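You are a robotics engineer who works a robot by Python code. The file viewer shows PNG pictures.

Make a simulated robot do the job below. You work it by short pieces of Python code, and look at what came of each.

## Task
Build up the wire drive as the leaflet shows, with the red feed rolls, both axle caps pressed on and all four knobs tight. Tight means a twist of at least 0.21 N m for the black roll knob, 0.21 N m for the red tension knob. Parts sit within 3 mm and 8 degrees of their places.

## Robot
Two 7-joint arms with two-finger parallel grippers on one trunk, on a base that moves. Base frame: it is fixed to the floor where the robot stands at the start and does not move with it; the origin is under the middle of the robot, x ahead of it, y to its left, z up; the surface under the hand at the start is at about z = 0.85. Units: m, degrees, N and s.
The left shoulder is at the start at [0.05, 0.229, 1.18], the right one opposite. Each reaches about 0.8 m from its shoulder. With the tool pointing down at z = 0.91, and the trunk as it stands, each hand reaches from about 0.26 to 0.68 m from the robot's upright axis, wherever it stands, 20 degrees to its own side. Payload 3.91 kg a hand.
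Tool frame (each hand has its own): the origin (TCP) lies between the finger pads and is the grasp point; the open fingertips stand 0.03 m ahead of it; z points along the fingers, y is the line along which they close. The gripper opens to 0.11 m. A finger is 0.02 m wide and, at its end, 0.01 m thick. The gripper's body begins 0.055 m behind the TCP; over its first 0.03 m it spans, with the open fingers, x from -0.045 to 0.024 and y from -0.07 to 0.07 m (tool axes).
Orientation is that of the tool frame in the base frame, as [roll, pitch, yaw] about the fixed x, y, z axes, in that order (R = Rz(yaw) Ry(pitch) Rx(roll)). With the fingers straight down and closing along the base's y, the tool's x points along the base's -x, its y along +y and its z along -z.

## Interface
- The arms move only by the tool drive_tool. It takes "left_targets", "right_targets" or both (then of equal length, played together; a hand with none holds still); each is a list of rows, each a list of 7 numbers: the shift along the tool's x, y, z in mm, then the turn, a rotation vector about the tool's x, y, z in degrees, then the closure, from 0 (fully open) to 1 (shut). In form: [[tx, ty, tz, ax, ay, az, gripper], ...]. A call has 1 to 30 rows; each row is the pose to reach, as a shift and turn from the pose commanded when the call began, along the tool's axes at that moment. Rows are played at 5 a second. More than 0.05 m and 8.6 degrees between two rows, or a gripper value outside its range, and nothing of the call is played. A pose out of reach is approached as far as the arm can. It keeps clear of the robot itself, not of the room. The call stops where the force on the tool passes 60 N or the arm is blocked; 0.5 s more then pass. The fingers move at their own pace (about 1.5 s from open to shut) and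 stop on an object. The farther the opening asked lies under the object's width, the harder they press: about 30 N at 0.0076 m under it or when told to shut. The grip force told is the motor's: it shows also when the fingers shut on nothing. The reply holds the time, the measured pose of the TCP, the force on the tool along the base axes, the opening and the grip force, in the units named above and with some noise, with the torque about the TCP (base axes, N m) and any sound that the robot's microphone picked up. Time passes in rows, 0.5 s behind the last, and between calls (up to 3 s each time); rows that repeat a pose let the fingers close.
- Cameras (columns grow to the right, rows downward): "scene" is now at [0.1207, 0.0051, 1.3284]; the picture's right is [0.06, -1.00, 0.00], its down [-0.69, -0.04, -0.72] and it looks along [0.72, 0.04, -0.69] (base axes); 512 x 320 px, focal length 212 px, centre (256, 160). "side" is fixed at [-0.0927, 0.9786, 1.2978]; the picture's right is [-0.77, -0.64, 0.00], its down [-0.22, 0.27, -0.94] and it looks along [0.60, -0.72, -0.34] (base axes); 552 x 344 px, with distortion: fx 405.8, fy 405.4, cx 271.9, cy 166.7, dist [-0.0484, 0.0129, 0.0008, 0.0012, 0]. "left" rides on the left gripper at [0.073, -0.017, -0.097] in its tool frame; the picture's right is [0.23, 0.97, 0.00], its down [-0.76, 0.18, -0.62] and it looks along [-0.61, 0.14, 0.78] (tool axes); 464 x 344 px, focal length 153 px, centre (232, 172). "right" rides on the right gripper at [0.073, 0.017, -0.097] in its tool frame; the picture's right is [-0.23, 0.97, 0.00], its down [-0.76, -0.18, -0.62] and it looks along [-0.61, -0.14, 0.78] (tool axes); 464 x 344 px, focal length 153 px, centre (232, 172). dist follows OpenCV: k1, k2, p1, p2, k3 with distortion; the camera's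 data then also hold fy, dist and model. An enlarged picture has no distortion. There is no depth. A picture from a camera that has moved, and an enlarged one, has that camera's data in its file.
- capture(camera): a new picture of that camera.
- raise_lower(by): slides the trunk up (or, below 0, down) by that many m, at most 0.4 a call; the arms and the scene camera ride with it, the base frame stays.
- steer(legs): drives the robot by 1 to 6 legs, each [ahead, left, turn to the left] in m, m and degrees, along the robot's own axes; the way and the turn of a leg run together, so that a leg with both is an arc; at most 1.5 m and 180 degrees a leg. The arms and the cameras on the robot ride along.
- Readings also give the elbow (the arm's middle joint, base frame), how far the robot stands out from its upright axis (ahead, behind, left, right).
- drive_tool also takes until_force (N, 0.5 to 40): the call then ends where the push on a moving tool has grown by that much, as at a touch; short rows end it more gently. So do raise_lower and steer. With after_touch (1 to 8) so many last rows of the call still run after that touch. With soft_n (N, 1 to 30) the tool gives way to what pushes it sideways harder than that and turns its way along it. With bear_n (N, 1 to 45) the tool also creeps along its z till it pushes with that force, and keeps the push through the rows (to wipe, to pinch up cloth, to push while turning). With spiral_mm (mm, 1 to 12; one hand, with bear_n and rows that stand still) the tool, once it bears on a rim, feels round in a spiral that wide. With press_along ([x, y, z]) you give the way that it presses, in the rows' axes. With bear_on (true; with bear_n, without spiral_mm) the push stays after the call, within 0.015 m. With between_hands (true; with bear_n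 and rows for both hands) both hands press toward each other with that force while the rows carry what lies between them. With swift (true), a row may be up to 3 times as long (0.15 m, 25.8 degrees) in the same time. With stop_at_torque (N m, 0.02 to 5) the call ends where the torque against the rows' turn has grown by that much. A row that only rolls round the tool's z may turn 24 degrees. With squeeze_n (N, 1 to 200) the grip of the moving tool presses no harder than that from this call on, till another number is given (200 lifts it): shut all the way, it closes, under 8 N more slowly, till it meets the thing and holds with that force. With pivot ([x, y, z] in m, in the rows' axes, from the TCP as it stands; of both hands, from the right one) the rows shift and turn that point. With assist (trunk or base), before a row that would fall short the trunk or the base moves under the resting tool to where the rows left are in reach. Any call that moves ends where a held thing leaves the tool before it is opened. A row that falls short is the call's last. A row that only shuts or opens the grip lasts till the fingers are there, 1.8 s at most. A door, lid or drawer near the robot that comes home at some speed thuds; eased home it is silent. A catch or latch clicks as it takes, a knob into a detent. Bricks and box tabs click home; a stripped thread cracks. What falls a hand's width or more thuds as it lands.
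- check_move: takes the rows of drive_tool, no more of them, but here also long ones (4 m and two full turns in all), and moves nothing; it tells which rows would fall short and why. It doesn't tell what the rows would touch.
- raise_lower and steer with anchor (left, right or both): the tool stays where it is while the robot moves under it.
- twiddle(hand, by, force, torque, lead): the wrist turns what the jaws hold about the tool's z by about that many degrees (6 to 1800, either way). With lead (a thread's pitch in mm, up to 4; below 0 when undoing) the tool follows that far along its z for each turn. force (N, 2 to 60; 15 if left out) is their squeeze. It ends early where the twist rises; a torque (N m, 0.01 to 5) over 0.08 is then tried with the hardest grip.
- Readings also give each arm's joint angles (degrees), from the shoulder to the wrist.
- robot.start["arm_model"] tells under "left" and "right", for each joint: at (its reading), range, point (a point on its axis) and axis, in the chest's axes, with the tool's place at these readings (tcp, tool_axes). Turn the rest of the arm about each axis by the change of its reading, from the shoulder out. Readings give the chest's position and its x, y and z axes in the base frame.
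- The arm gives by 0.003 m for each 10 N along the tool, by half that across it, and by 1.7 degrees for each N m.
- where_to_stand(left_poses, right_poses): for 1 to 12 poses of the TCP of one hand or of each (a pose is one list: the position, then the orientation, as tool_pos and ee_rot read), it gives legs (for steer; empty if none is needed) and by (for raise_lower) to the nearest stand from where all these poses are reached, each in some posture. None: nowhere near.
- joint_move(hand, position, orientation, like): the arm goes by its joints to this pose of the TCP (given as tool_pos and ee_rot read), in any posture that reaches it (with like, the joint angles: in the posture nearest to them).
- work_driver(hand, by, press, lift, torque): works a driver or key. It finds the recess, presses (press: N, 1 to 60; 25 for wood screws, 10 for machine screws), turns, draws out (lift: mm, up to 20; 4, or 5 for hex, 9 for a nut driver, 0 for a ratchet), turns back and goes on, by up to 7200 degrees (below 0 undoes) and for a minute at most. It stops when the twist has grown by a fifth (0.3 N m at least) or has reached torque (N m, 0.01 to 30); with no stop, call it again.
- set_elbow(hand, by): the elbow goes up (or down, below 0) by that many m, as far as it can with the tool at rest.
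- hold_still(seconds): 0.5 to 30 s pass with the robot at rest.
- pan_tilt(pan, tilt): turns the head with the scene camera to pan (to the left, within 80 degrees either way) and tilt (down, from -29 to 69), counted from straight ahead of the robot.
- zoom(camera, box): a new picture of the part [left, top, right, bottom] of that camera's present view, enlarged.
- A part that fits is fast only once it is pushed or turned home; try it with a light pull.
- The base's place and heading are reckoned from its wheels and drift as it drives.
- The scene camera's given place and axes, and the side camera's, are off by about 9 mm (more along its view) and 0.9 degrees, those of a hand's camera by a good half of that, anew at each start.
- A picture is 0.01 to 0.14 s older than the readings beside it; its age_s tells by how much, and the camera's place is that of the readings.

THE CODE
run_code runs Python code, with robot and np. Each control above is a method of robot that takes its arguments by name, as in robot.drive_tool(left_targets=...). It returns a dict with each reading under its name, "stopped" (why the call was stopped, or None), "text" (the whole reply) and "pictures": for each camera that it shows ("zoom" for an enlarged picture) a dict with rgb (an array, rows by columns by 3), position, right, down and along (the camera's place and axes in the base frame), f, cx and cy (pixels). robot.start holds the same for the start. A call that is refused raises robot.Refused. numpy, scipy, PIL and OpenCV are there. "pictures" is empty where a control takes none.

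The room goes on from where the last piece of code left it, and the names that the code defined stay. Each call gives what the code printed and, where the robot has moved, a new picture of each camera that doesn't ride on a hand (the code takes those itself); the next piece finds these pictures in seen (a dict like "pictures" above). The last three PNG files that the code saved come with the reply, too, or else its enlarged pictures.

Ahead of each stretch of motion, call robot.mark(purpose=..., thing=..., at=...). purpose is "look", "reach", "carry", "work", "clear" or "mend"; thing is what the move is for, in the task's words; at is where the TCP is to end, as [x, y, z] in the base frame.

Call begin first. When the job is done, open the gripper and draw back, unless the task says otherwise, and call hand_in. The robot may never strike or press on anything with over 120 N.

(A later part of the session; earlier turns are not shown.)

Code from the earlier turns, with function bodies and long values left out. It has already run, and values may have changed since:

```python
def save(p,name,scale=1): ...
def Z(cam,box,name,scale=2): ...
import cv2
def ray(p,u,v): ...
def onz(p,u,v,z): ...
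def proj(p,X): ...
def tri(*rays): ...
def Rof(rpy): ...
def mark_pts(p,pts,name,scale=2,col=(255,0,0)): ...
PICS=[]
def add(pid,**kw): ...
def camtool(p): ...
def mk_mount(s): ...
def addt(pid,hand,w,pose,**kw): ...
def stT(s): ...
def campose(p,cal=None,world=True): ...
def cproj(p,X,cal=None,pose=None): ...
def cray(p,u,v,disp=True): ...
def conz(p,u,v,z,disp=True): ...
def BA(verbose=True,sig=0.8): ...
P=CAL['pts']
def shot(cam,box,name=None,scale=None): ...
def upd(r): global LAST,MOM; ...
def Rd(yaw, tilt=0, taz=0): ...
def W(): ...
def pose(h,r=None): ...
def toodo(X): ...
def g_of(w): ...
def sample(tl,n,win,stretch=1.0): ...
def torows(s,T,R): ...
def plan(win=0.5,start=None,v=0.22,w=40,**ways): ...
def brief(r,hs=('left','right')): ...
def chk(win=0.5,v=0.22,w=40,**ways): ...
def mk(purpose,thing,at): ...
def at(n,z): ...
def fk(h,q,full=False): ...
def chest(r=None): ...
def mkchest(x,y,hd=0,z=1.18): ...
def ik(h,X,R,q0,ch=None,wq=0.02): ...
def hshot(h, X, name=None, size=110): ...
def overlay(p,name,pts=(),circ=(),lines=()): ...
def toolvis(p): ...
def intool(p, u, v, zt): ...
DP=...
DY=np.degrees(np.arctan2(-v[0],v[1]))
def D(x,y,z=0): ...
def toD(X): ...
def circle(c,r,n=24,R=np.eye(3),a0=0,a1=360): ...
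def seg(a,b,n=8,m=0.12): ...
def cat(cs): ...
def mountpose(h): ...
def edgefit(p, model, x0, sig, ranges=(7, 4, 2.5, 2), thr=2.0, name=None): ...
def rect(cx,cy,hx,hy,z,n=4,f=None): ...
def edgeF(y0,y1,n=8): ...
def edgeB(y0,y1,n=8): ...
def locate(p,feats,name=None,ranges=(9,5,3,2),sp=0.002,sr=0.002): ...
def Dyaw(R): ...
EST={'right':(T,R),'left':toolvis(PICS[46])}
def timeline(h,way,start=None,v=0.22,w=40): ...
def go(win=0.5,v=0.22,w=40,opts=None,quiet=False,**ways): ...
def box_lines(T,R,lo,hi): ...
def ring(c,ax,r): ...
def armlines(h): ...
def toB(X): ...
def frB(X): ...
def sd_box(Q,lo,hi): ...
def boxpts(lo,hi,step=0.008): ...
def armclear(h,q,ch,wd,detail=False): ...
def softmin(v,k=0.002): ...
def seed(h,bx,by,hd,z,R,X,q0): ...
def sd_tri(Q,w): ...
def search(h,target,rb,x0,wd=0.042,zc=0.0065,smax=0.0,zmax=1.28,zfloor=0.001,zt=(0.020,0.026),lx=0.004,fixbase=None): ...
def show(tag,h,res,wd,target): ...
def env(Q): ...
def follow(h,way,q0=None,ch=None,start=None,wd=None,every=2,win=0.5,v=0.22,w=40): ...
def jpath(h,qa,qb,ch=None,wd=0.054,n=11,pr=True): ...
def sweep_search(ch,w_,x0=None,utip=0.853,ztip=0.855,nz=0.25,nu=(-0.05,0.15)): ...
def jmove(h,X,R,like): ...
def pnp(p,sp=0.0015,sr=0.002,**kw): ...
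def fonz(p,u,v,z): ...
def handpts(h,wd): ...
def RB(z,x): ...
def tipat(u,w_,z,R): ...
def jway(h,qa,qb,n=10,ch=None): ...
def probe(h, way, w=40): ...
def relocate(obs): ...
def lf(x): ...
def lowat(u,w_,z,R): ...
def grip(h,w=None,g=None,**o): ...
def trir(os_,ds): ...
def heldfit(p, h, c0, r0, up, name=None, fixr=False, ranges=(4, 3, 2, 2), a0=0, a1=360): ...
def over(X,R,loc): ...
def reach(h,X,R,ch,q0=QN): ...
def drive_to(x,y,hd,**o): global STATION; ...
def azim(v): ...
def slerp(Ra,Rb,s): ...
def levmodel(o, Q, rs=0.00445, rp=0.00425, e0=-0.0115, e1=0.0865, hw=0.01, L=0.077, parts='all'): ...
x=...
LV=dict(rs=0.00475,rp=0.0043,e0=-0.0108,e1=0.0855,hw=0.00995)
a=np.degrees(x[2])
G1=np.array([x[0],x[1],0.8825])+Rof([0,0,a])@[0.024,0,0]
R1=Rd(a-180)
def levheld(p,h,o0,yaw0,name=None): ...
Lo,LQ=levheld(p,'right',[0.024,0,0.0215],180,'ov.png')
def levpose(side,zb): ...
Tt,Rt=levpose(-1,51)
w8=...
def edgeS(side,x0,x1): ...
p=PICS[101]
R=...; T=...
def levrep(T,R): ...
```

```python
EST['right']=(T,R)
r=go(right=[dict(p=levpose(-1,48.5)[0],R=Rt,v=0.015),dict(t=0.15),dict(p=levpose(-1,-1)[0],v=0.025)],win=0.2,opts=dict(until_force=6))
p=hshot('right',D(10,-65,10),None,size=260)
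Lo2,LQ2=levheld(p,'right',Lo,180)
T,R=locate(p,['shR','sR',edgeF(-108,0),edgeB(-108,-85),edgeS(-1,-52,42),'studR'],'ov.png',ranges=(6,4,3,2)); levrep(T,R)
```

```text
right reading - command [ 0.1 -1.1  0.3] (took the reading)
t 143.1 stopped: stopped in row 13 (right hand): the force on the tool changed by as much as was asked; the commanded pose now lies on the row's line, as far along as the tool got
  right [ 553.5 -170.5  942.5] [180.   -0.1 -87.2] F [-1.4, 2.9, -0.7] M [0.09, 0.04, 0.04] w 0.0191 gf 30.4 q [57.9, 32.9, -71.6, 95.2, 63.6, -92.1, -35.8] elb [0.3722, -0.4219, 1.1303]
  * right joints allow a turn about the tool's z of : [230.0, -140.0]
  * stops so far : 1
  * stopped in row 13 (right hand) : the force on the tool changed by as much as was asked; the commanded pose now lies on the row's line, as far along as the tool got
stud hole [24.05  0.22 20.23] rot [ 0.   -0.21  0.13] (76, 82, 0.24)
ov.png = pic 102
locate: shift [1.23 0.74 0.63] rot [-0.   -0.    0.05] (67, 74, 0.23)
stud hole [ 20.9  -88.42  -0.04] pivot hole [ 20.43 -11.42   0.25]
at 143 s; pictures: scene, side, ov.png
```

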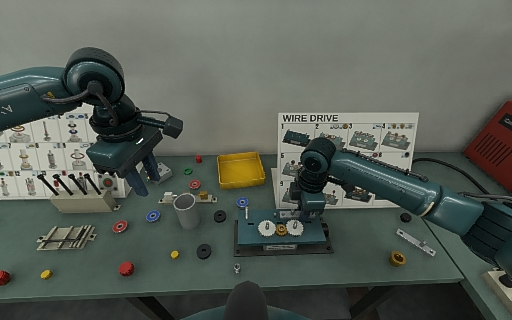

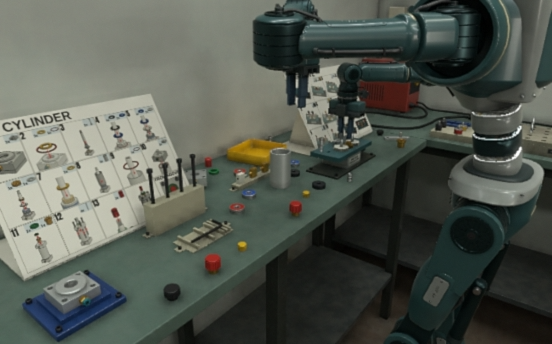

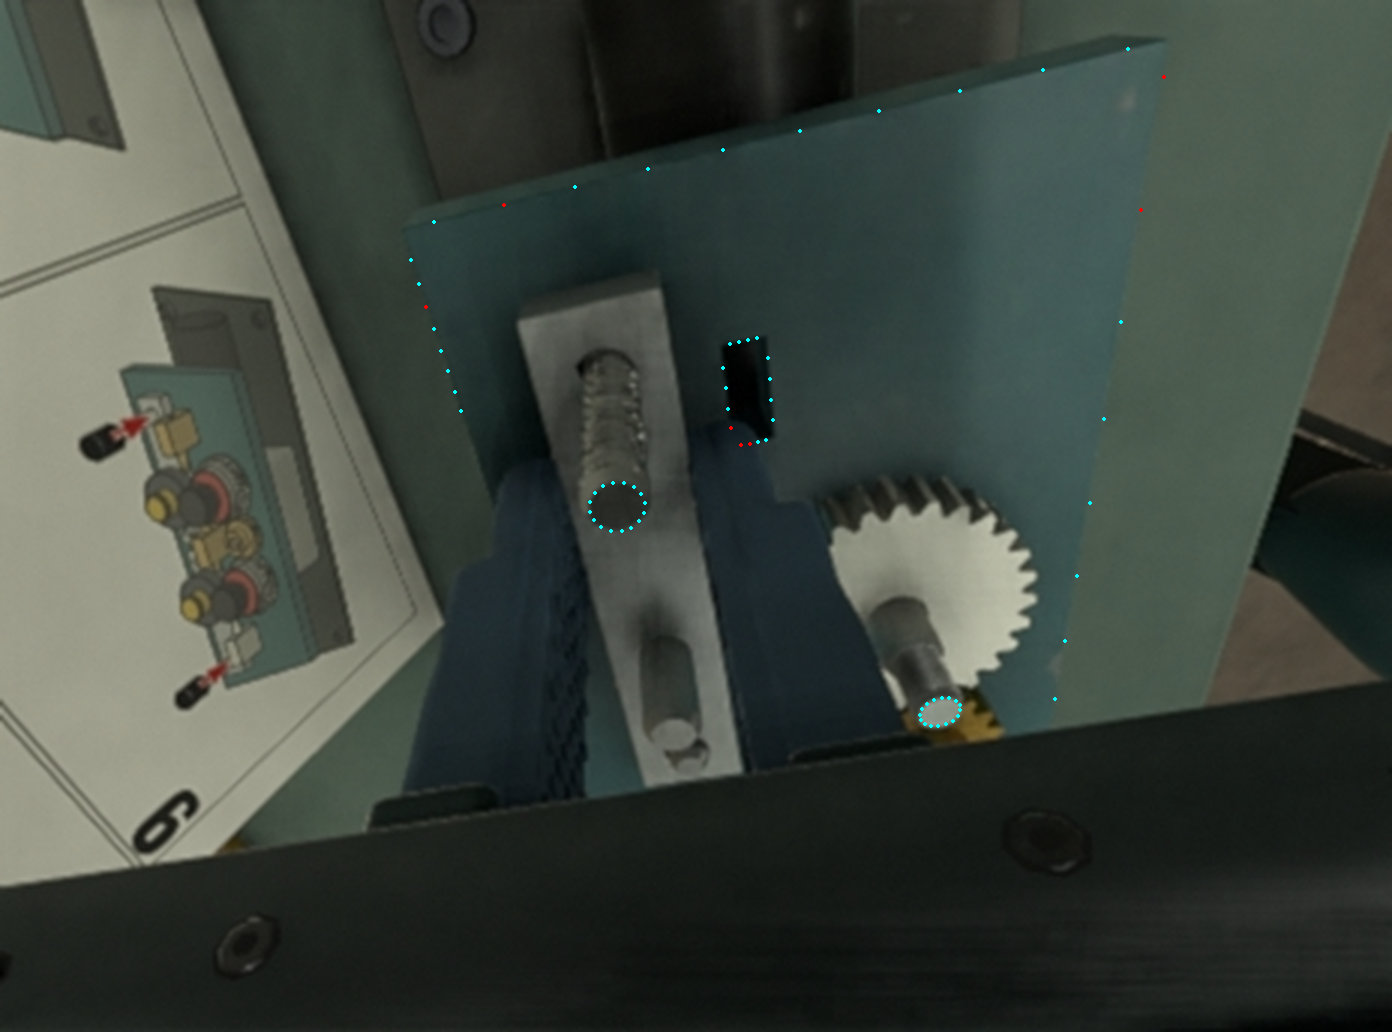

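```python
EST['right']=(T,R)
d2=P['l2p']-P['l2s'];d2[2]=0;d2/=np.linalg.norm(d2);G2=P['l2s']+d2*0.024;G2[2]=0.8825;R2=Rd(azim(d2));print(G2,azim(d2))
w9=[dict(d=[0,0,0.02],v=0.1),dict(d=[0,-0.003,0.042],v=0.2,w=0.034),dict(p=[0.535,-0.30,1.0],R=slerp(R,R2,0.4)),dict(p=G2+[0.002,0.02,0.06],R=R2),dict(p=G2+[0,0,0.035],v=0.12)]
q,st=follow('right',w9,every=3)
c=chk(right=w9)
if 'every row' in c['text']:
    mk('clear','lever',T+[0,0,0.06]); grip('right',0.027)
    mk('reach','lever',G2); r=go(right=w9)
    p=hshot('right',G2+d2*0.015+[0,0,-0.022],'r_l2.png',size=220)
```

```text
[ 0.5161 -0.4822  0.8825] -135.76143627329054
3 [ 546. -199.  989.] [ 61.  35. -69.  99.  68. -97. -34.] err 0.0 elb [ 363. -436. 1148.] restH -0.8 zmin 0.9588
6 [ 525. -311.  999.] [ 58.  53. -63. 106.  72. -95. -28.] err 0.0 elb [ 298. -507. 1169.] restH 48.7 zmin 0.9686
9 [ 506. -435.  959.] [ 44.  66. -53.  99.  72. -86. -25.] err 0.0 elb [ 227. -544. 1176.] boardH 101.6 zmin 0.9294
12 [ 497. -502.  919.] [ 39.  69. -53.  89.  74. -78. -28.] err 0.0 elb [ 208. -551. 1179.] boardH 92.1 zmin 0.8886
13 [ 496. -502.  918.] [ 39.  69. -53.  89.  74. -77. -29.] err 0.0 elb [ 208. -551. 1179.] boardH 91.8 zmin 0.8875
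13 rows: every row is in reach
right width 0.027 force 0.2 F [0.4, 0.0, 0.6] t 143.9 None
right reading - command [-1.9 -2.7  2.3] 
t 147.0 stopped: None
  right [ 514.3 -484.9  919.8] [ 179.9   -0.3 -136. ] F [-0.5, 0.5, -0.6] M [0.0, 0.01, 0.01] w 0.0337 gf 0.0 q [43.8, 70.7, -60.5, 89.5, 75.7, -75.6, -27.6] elb [0.2267, -0.5546, 1.1933]
  * right joints allow a turn about the tool's z of : [200.0, -140.0]
  * stops so far : 1
r_l2.png = pic 103 right f 322.8
at 147 s; pictures: scene, side, r_l2.png
```

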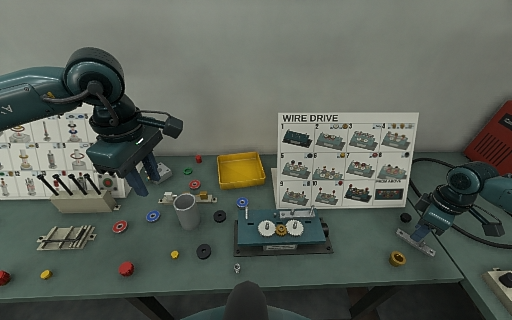

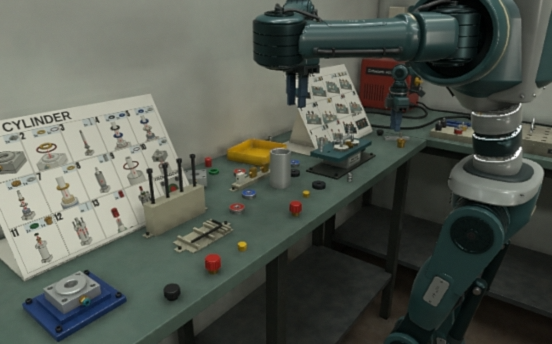

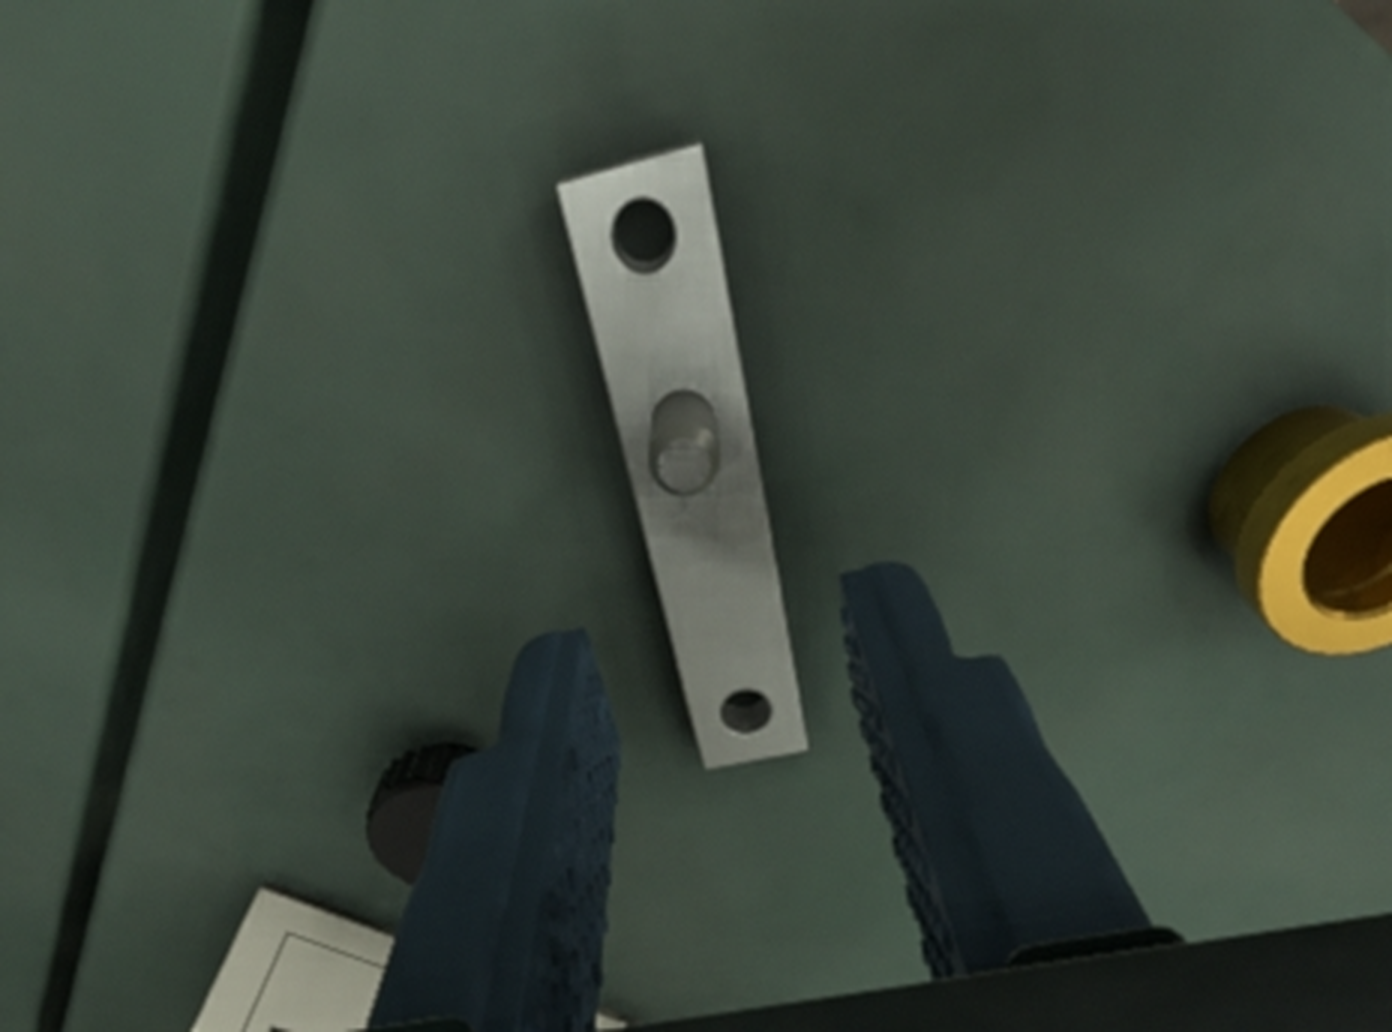

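```python
p=PICS[103]
s0=conz(p,745,710,0.861);a0=np.radians(azim(conz(p,643,235,0.861)-s0))
x,inf=edgefit(p,lambda x:(*levmodel(np.array([x[0],x[1],x[3]]),Rof([0,0,np.degrees(x[2])]),**LV),campose(p)),[s0[0],s0[1],a0,0.861],[.002,.002,.02,.002],ranges=(4,3,2,2))
print(x*1000,np.degrees(x[2]),inf)
EST['right']=toolvis(p); a=np.degrees(x[2]); G2=np.array([x[0],x[1],x[3]+0.0215])+Rof([0,0,a])@[0.024,0,0]; R2=Rd(a)
assert inf[2]<0.3 and abs(x[3]-0.861)<0.003
r=go(right=[dict(p=G2+[0,0,0.012],R=R2,w=0.030,v=0.08),dict(p=G2,v=0.05)],win=0.4)
grip('right',g=1)
p=hshot('right',G2+d2*0.018+[0,0,-0.022],None,size=230)
Lo,LQ=levheld(p,'right',[-0.024,0,0.0212],0,'ov.png')
```

```text
[  531.7263  -465.527  -2373.6722   860.3912] -136.00139955820558 (82, 82, 0.22)
right reading - command [ 0.6  1.  -1.5] 
t 148.2 stopped: None
  right [ 515.  -481.2  880.4] [ 179.9   -0.3 -136. ] F [0.7, -0.2, 0.3] M [0.02, -0.02, 0.01] w 0.0302 gf 0.0 q [41.0, 67.4, -61.7, 85.3, 73.6, -71.3, -28.3] elb [0.2316, -0.5455, 1.1705]
  * right joints allow a turn about the tool's z of : [200.0, -140.0]
  * stops so far : 1
right width 0.0189 force 30.1 F [-0.6, 0.1, 0.9] t 148.7 None
ov.png = pic 104
stud hole [-24.48   0.16  20.68] rot [-0.01 -0.05 -0.15] (82, 82, 0.26)
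at 149 s; pictures: scene, side, ov.png
```

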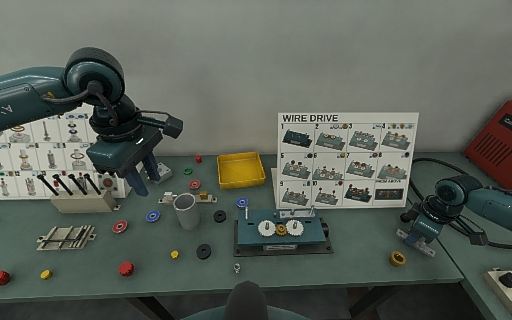

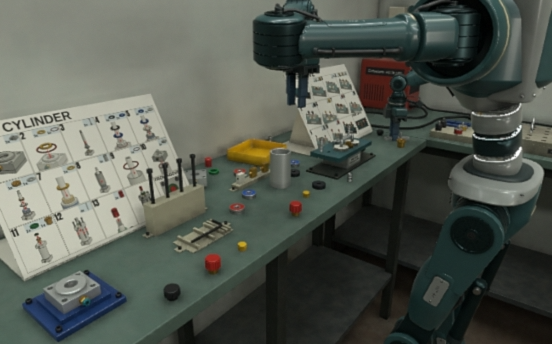

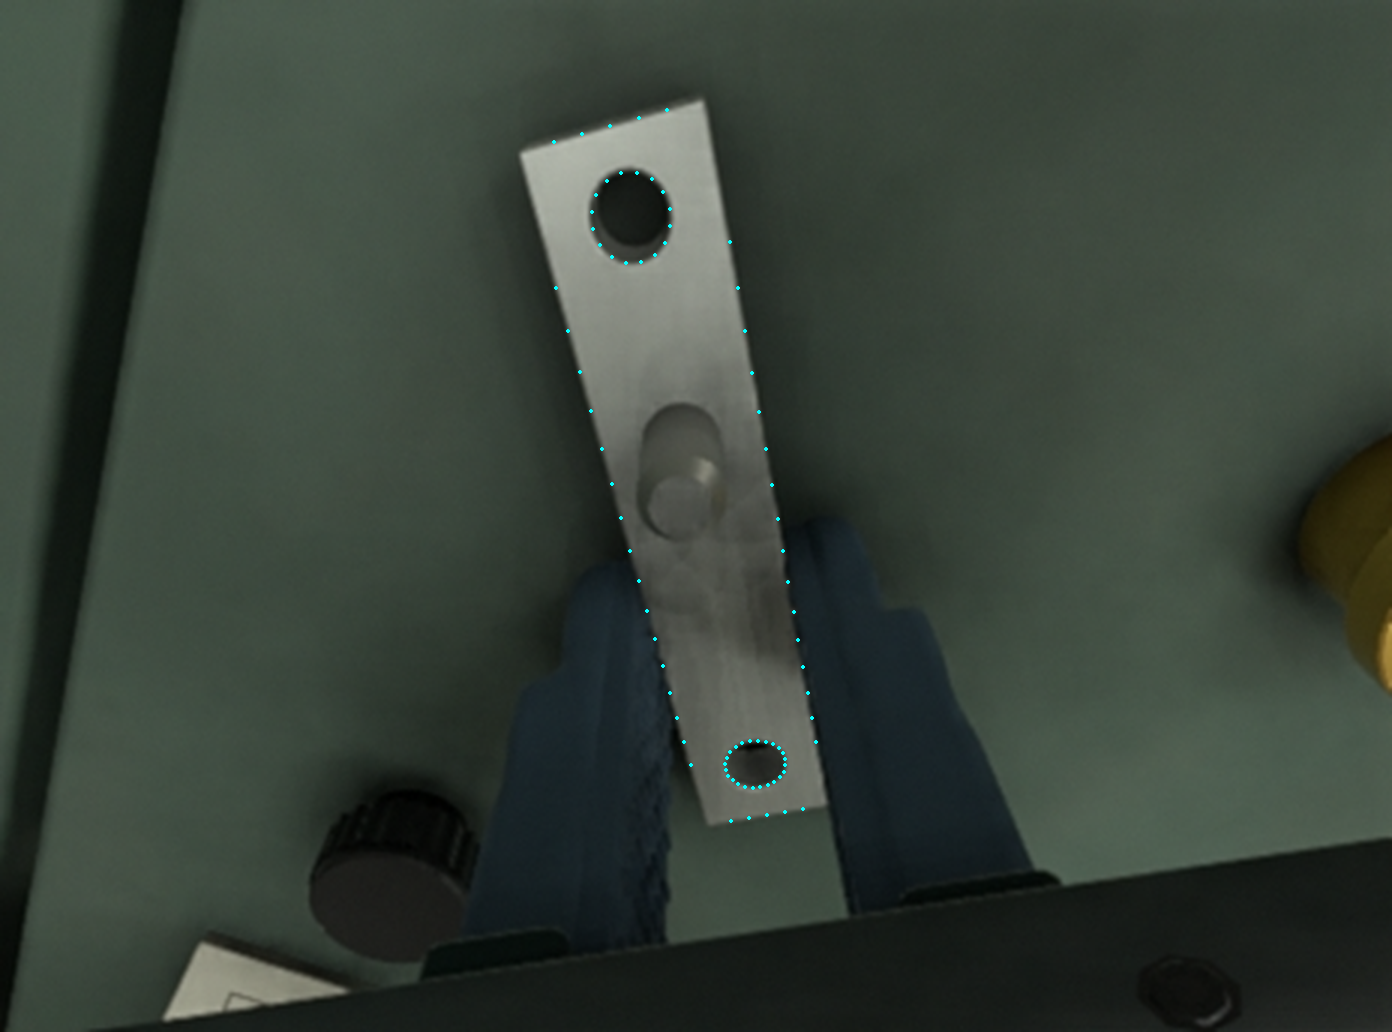

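```python
p=PICS[104]
xx,inf=edgefit(p,lambda x:(*levmodel(x[:3],cv2.Rodrigues(np.array(x[3:6]))[0]@Rof([180,0,0]),x[6],x[7],x[8],x[9],0.00995),mountpose('right')),[*Lo,0,0,0,.00475,.0043,-.0108,.0855],[.002,.001,.0015,.004,.004,.01,.001,.001,.001,.001],ranges=(4,3,2,2))
print((xx*1000).round(2),inf)
Tt,Rt=levpose(1,51)
w10=[dict(d=[0,0,0.04],v=0.12),dict(p=[0.53,-0.40,0.985],R=slerp(R2,Rt,0.35)),dict(p=[0.548,-0.25,1.012],R=slerp(R2,Rt,0.85)),dict(p=Tt+[0.001,-0.045,0.016],R=Rt),dict(p=Tt+[0,-0.005,0.007],v=0.15),dict(p=Tt,v=0.05)]
q,st=follow('right',w10,every=2)
c=chk(right=w10)
if 'every row' in c['text']:
    mk('carry','lever',levpose(1,0)[0])
    r=go(right=w10)
    p=hshot('right',D(10,15,20),None,size=260)
    Lo2,LQ2=levheld(p,'right',Lo,0)
    overlay(p,'ov.png',pts=[P[k] for k in DP])
```

```text
[-24.38   0.17  20.64  -0.12  -0.4   -2.92   4.65   4.42 -11.06  85.37] (82, 82, 0.12)
2 [ 495. -502.  900.] [ 42.  69. -60.  88.  75. -73. -28.] err 0.0 elb [ 212. -551. 1181.] boardH 100.0 zmin 0.8704
4 [ 503. -465.  951.] [ 47.  69. -59.  96.  75. -82. -29.] err 0.0 elb [ 220. -551. 1190.] boardH 111.0 zmin 0.9206
6 [ 518. -391.  990.] [ 53.  62. -59. 102.  74. -91. -31.] err 0.0 elb [ 255. -536. 1182.] restH 110.4 zmin 0.9599
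8 [ 532. -305. 1006.] [ 59.  51. -63. 104.  72. -96. -32.] err 0.0 elb [ 306. -502. 1168.] restH 55.3 zmin 0.9758
10 [ 540. -218. 1011.] [  62.   38.  -66.  103.   70. -100.  -30.] err 0.0 elb [ 355. -451. 1157.] restH 21.8 zmin 0.9814
12 [ 544. -131. 1010.] [  64.   24.  -69.   97.   68. -101.  -26.] err 0.0 elb [ 394. -387. 1149.] restH 20.5 zmin 0.9801
14 [ 546.  -72. 1000.] [  66.   15.  -73.   90.   66. -100.  -23.] err 0.0 elb [ 412. -338. 1149.] restH 10.5 zmin 0.9701
16 [546. -64. 994.] [ 66.  14. -75.  89.  67. -98. -22.] err 0.0 elb [ 415. -332. 1151.] restH 4.7 zmin 0.9643
16 rows: every row is in reach
right reading - command [ 1.3  0.3 -3. ] 
t 152.3 stopped: None
  right [549.6 -41.4 991.3] [-179.9   -0.3  -87.8] F [0.2, -0.1, -0.9] M [0.02, 0.0, -0.01] w 0.019 gf 30.4 q [64.1, 12.8, -72.4, 87.7, 63.7, -99.6, -24.0] elb [0.4189, -0.3189, 1.1431]
  * right joints allow a turn about the tool's z of : [200.0, -150.0]
  * stops so far : 1
stud hole [-24.48   0.16  20.66] rot [-0.    0.04 -0.11] (79, 82, 0.24)
ov.png = pic 105 right
at 152 s; pictures: scene, side, ov.png
```

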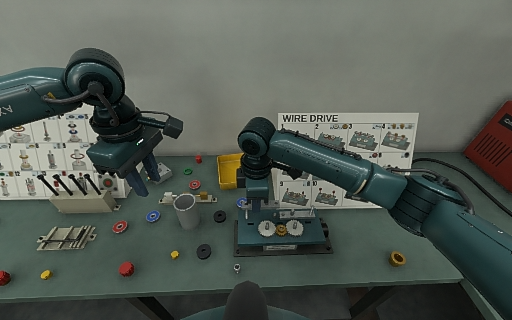

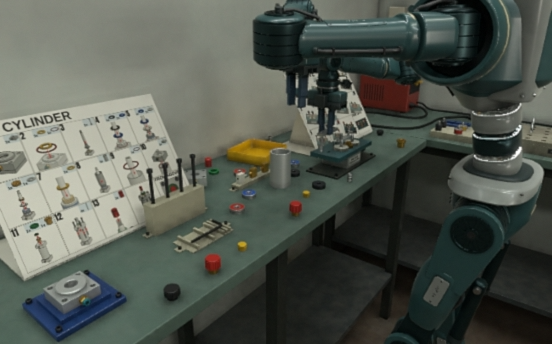

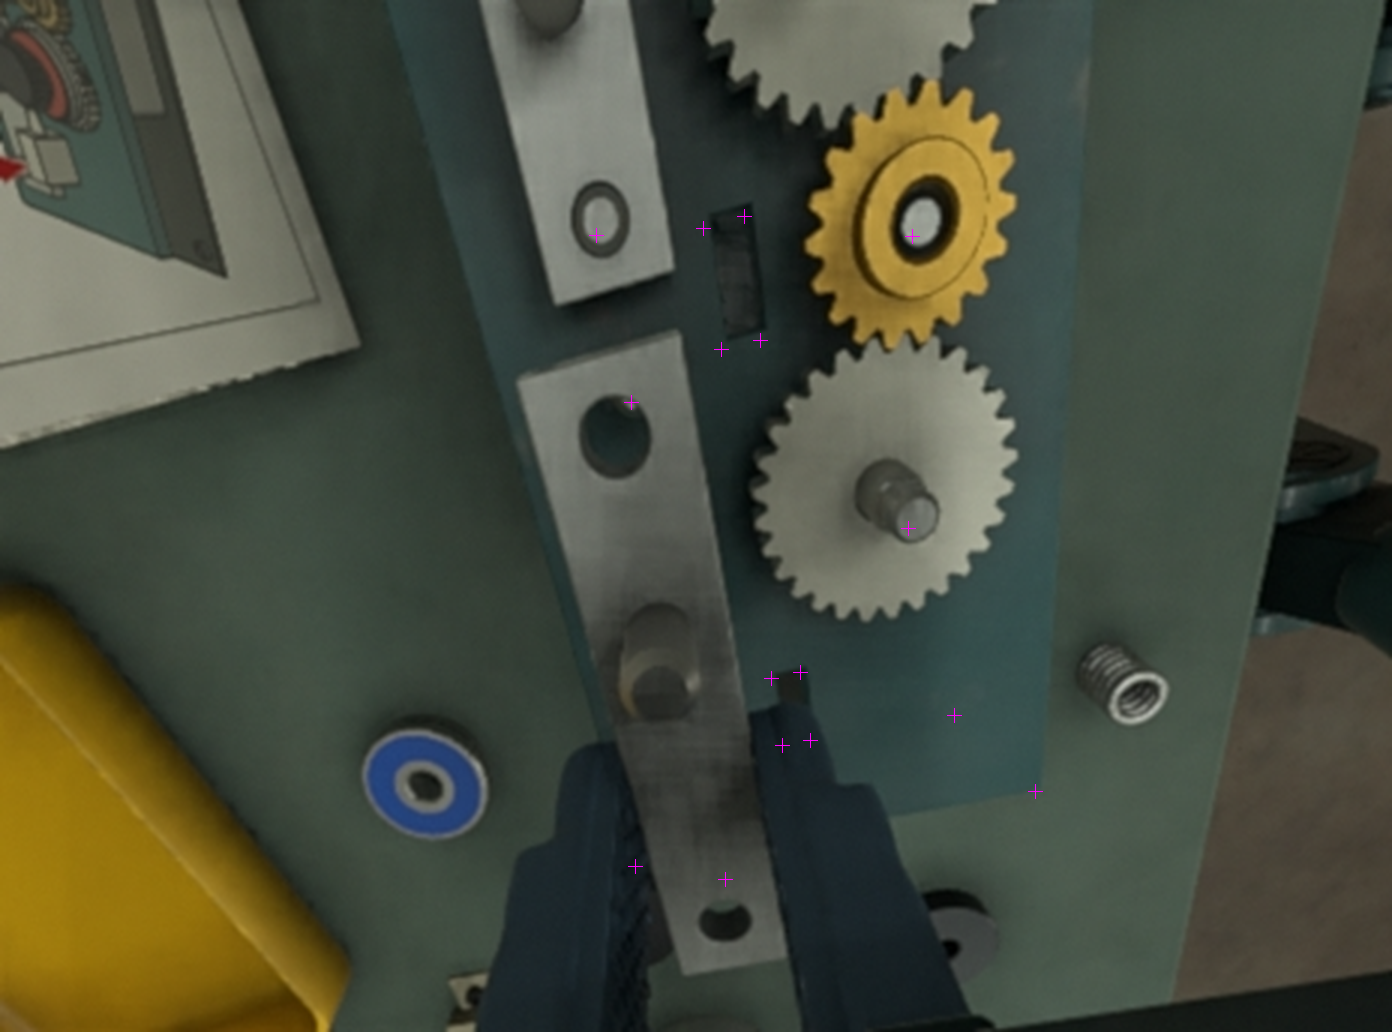

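```python
p=PICS[105]
T,R=locate(p,['shL','pin','pvR','sM',edgeF(-20,108),edgeB(-25,30),edgeS(1,-52,-22)],'ov.png',ranges=(8,5,3,2)); levrep(T,R)
```

```text
ov.png = pic 105
locate: shift [ 1.09  1.37 -0.76] rot [ 0.   -0.01  0.05] (87, 90, 0.48)
stud hole [21.59 88.44 49.35] pivot hole [21.64 11.44 49.52]
at 152 s; pictures: ov.png
```

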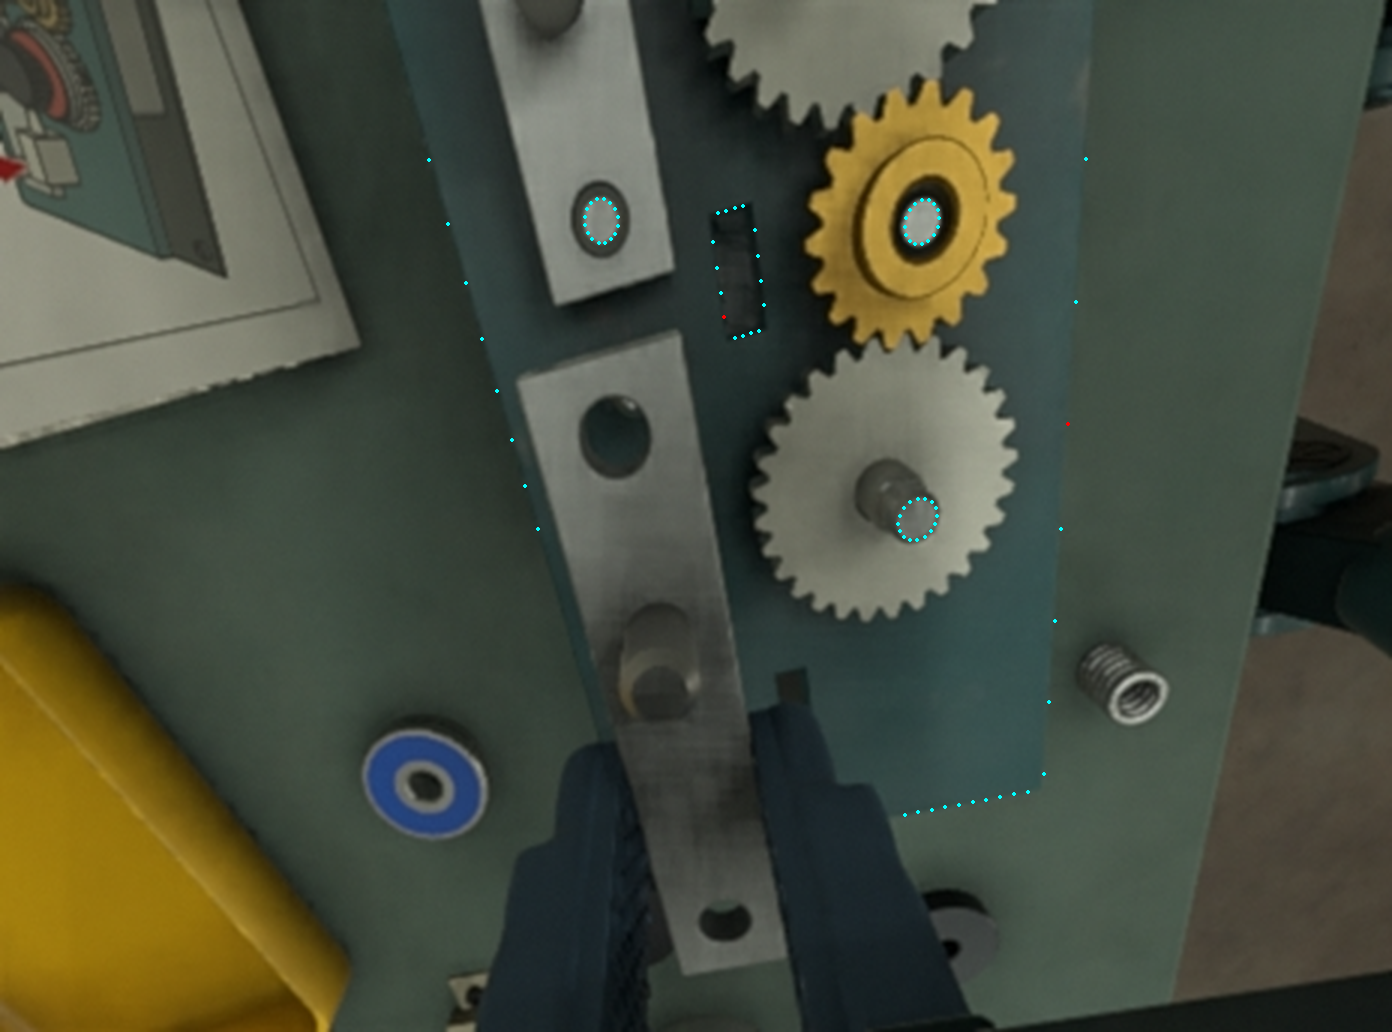

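```python
p=hshot('right',D(10,15,20),None,size=260)
T,R=locate(p,['shL','pin','pvR','sM',edgeF(-20,108),edgeB(-25,30),edgeS(1,-52,-22)],None,ranges=(8,5,3,2)); levrep(T,R)
print(toolvis(p)[0]-EST['right'][0],toolvis(PICS[105])[0]-EST['right'][0])
```

```text
locate: shift [ 1.1   1.36 -0.81] rot [ 0.   -0.01  0.04] (87, 90, 0.45)
stud hole [21.61 88.43 49.31] pivot hole [21.65 11.43 49.48]
[ 0.0004 -0.0008 -0.0008] [ 0.0004 -0.0008 -0.0008]
at 152 s; pictures: 366_zoom.png
```

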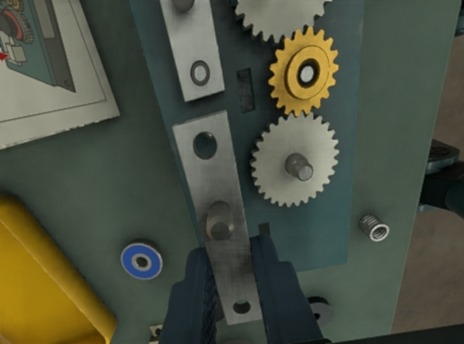

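```python
EST['right']=(T,R)
r=go(right=[dict(p=levpose(1,48)[0],R=Rt,v=0.012),dict(t=0.15),dict(p=levpose(1,-1)[0],v=0.025)],win=0.2,opts=dict(until_force=6))
p=hshot('right',D(10,15,10),None,size=300)
Lo2,LQ2=levheld(p,'right',Lo,0)
T,R=locate(p,['shL','pin','pvR','sM',edgeF(0,108),edgeB(-15,30),edgeS(1,-52,-30)],'ov.png',ranges=(8,5,3,2)); levrep(T,R)
```

```text
right reading - command [-0.1 -0.5  0.8] 
t 155.2 stopped: None
  right [548.2 -42.2 943.1] [179.7  -0.3 -87.7] F [-0.3, -0.8, 2.9] M [0.01, -0.02, 0.01] w 0.019 gf 30.1 q [60.0, 12.5, -75.0, 84.3, 60.2, -94.4, -26.0] elb [0.4084, -0.316, 1.1195]
  * right joints allow a turn about the tool's z of : [220.0, -150.0]
  * stops so far : 1
stud hole [-24.39   0.15  20.39] rot [ 0.    0.07 -0.11] (80, 82, 0.44)
ov.png = pic 107
locate: shift [-0.12  0.57 -0.48] rot [0.02 0.01 0.03] (90, 90, 0.35)
stud hole [19.49 88.35 -0.15] pivot hole [19.72 11.35  0.11]
at 155 s; pictures: scene, side, ov.png
```

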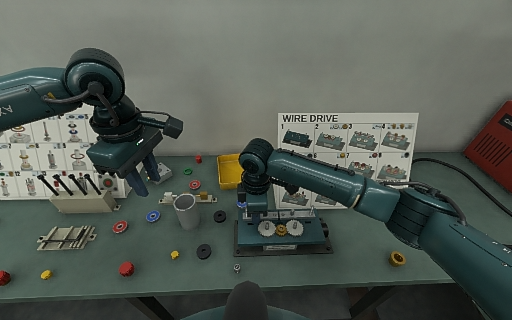

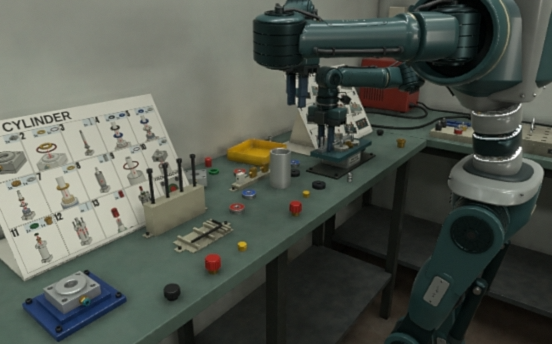

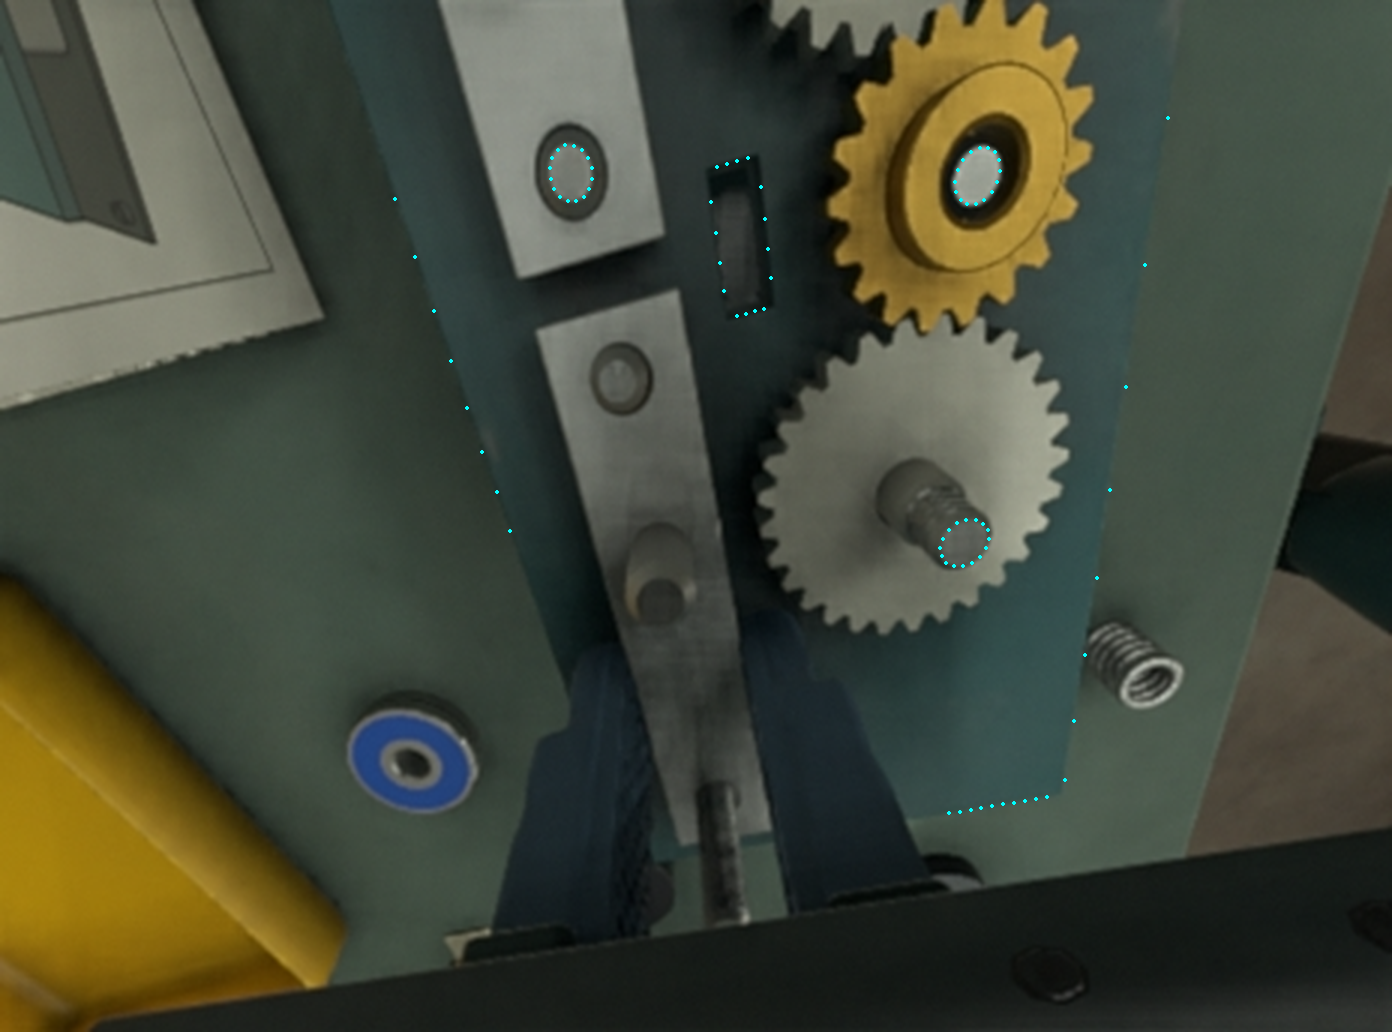

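```python
EST['right']=(T,R)
print({k:(v*1000).round(1).tolist() for k,v in P.items() if k[:2] in('wg','mg','og')})
p=hshot('left',[0.65,0.178,0.88],None,size=100)
overlay(p,'ov.png',pts=[v for k,v in P.items() if k[:2] in('wg','mg','og')])
p2=shot('side',[222,160,282,198],'side_g.png')
p3=shot('scene',[150,180,230,230],'s_g.png')
```

```text
{'ogBL': [656.7, 134.8, 890.5], 'ogBR': [657.1, 113.7, 890.5], 'ogFL': [645.8, 134.1, 890.5], 'ogFR': [646.6, 112.7, 890.5], 'wgBL': [652.3, 244.7, 890.6], 'wgBR': [653.1, 223.2, 890.5], 'wgFL': [641.1, 244.1, 890.5], 'wgFR': [642.0, 222.1, 890.5], 'mgBL': [654.5, 189.5, 890.6], 'mgBR': [654.9, 167.9, 890.6], 'mgFL': [643.2, 188.8, 890.6], 'mgFR': [644.0, 167.5, 890.6]}
ov.png = pic 108 left
side_g.png = pic 109 side f 3688.5
s_g.png = pic 110 scene f 1355.7
at 155 s; pictures: ov.png, side_g.png, s_g.png
```

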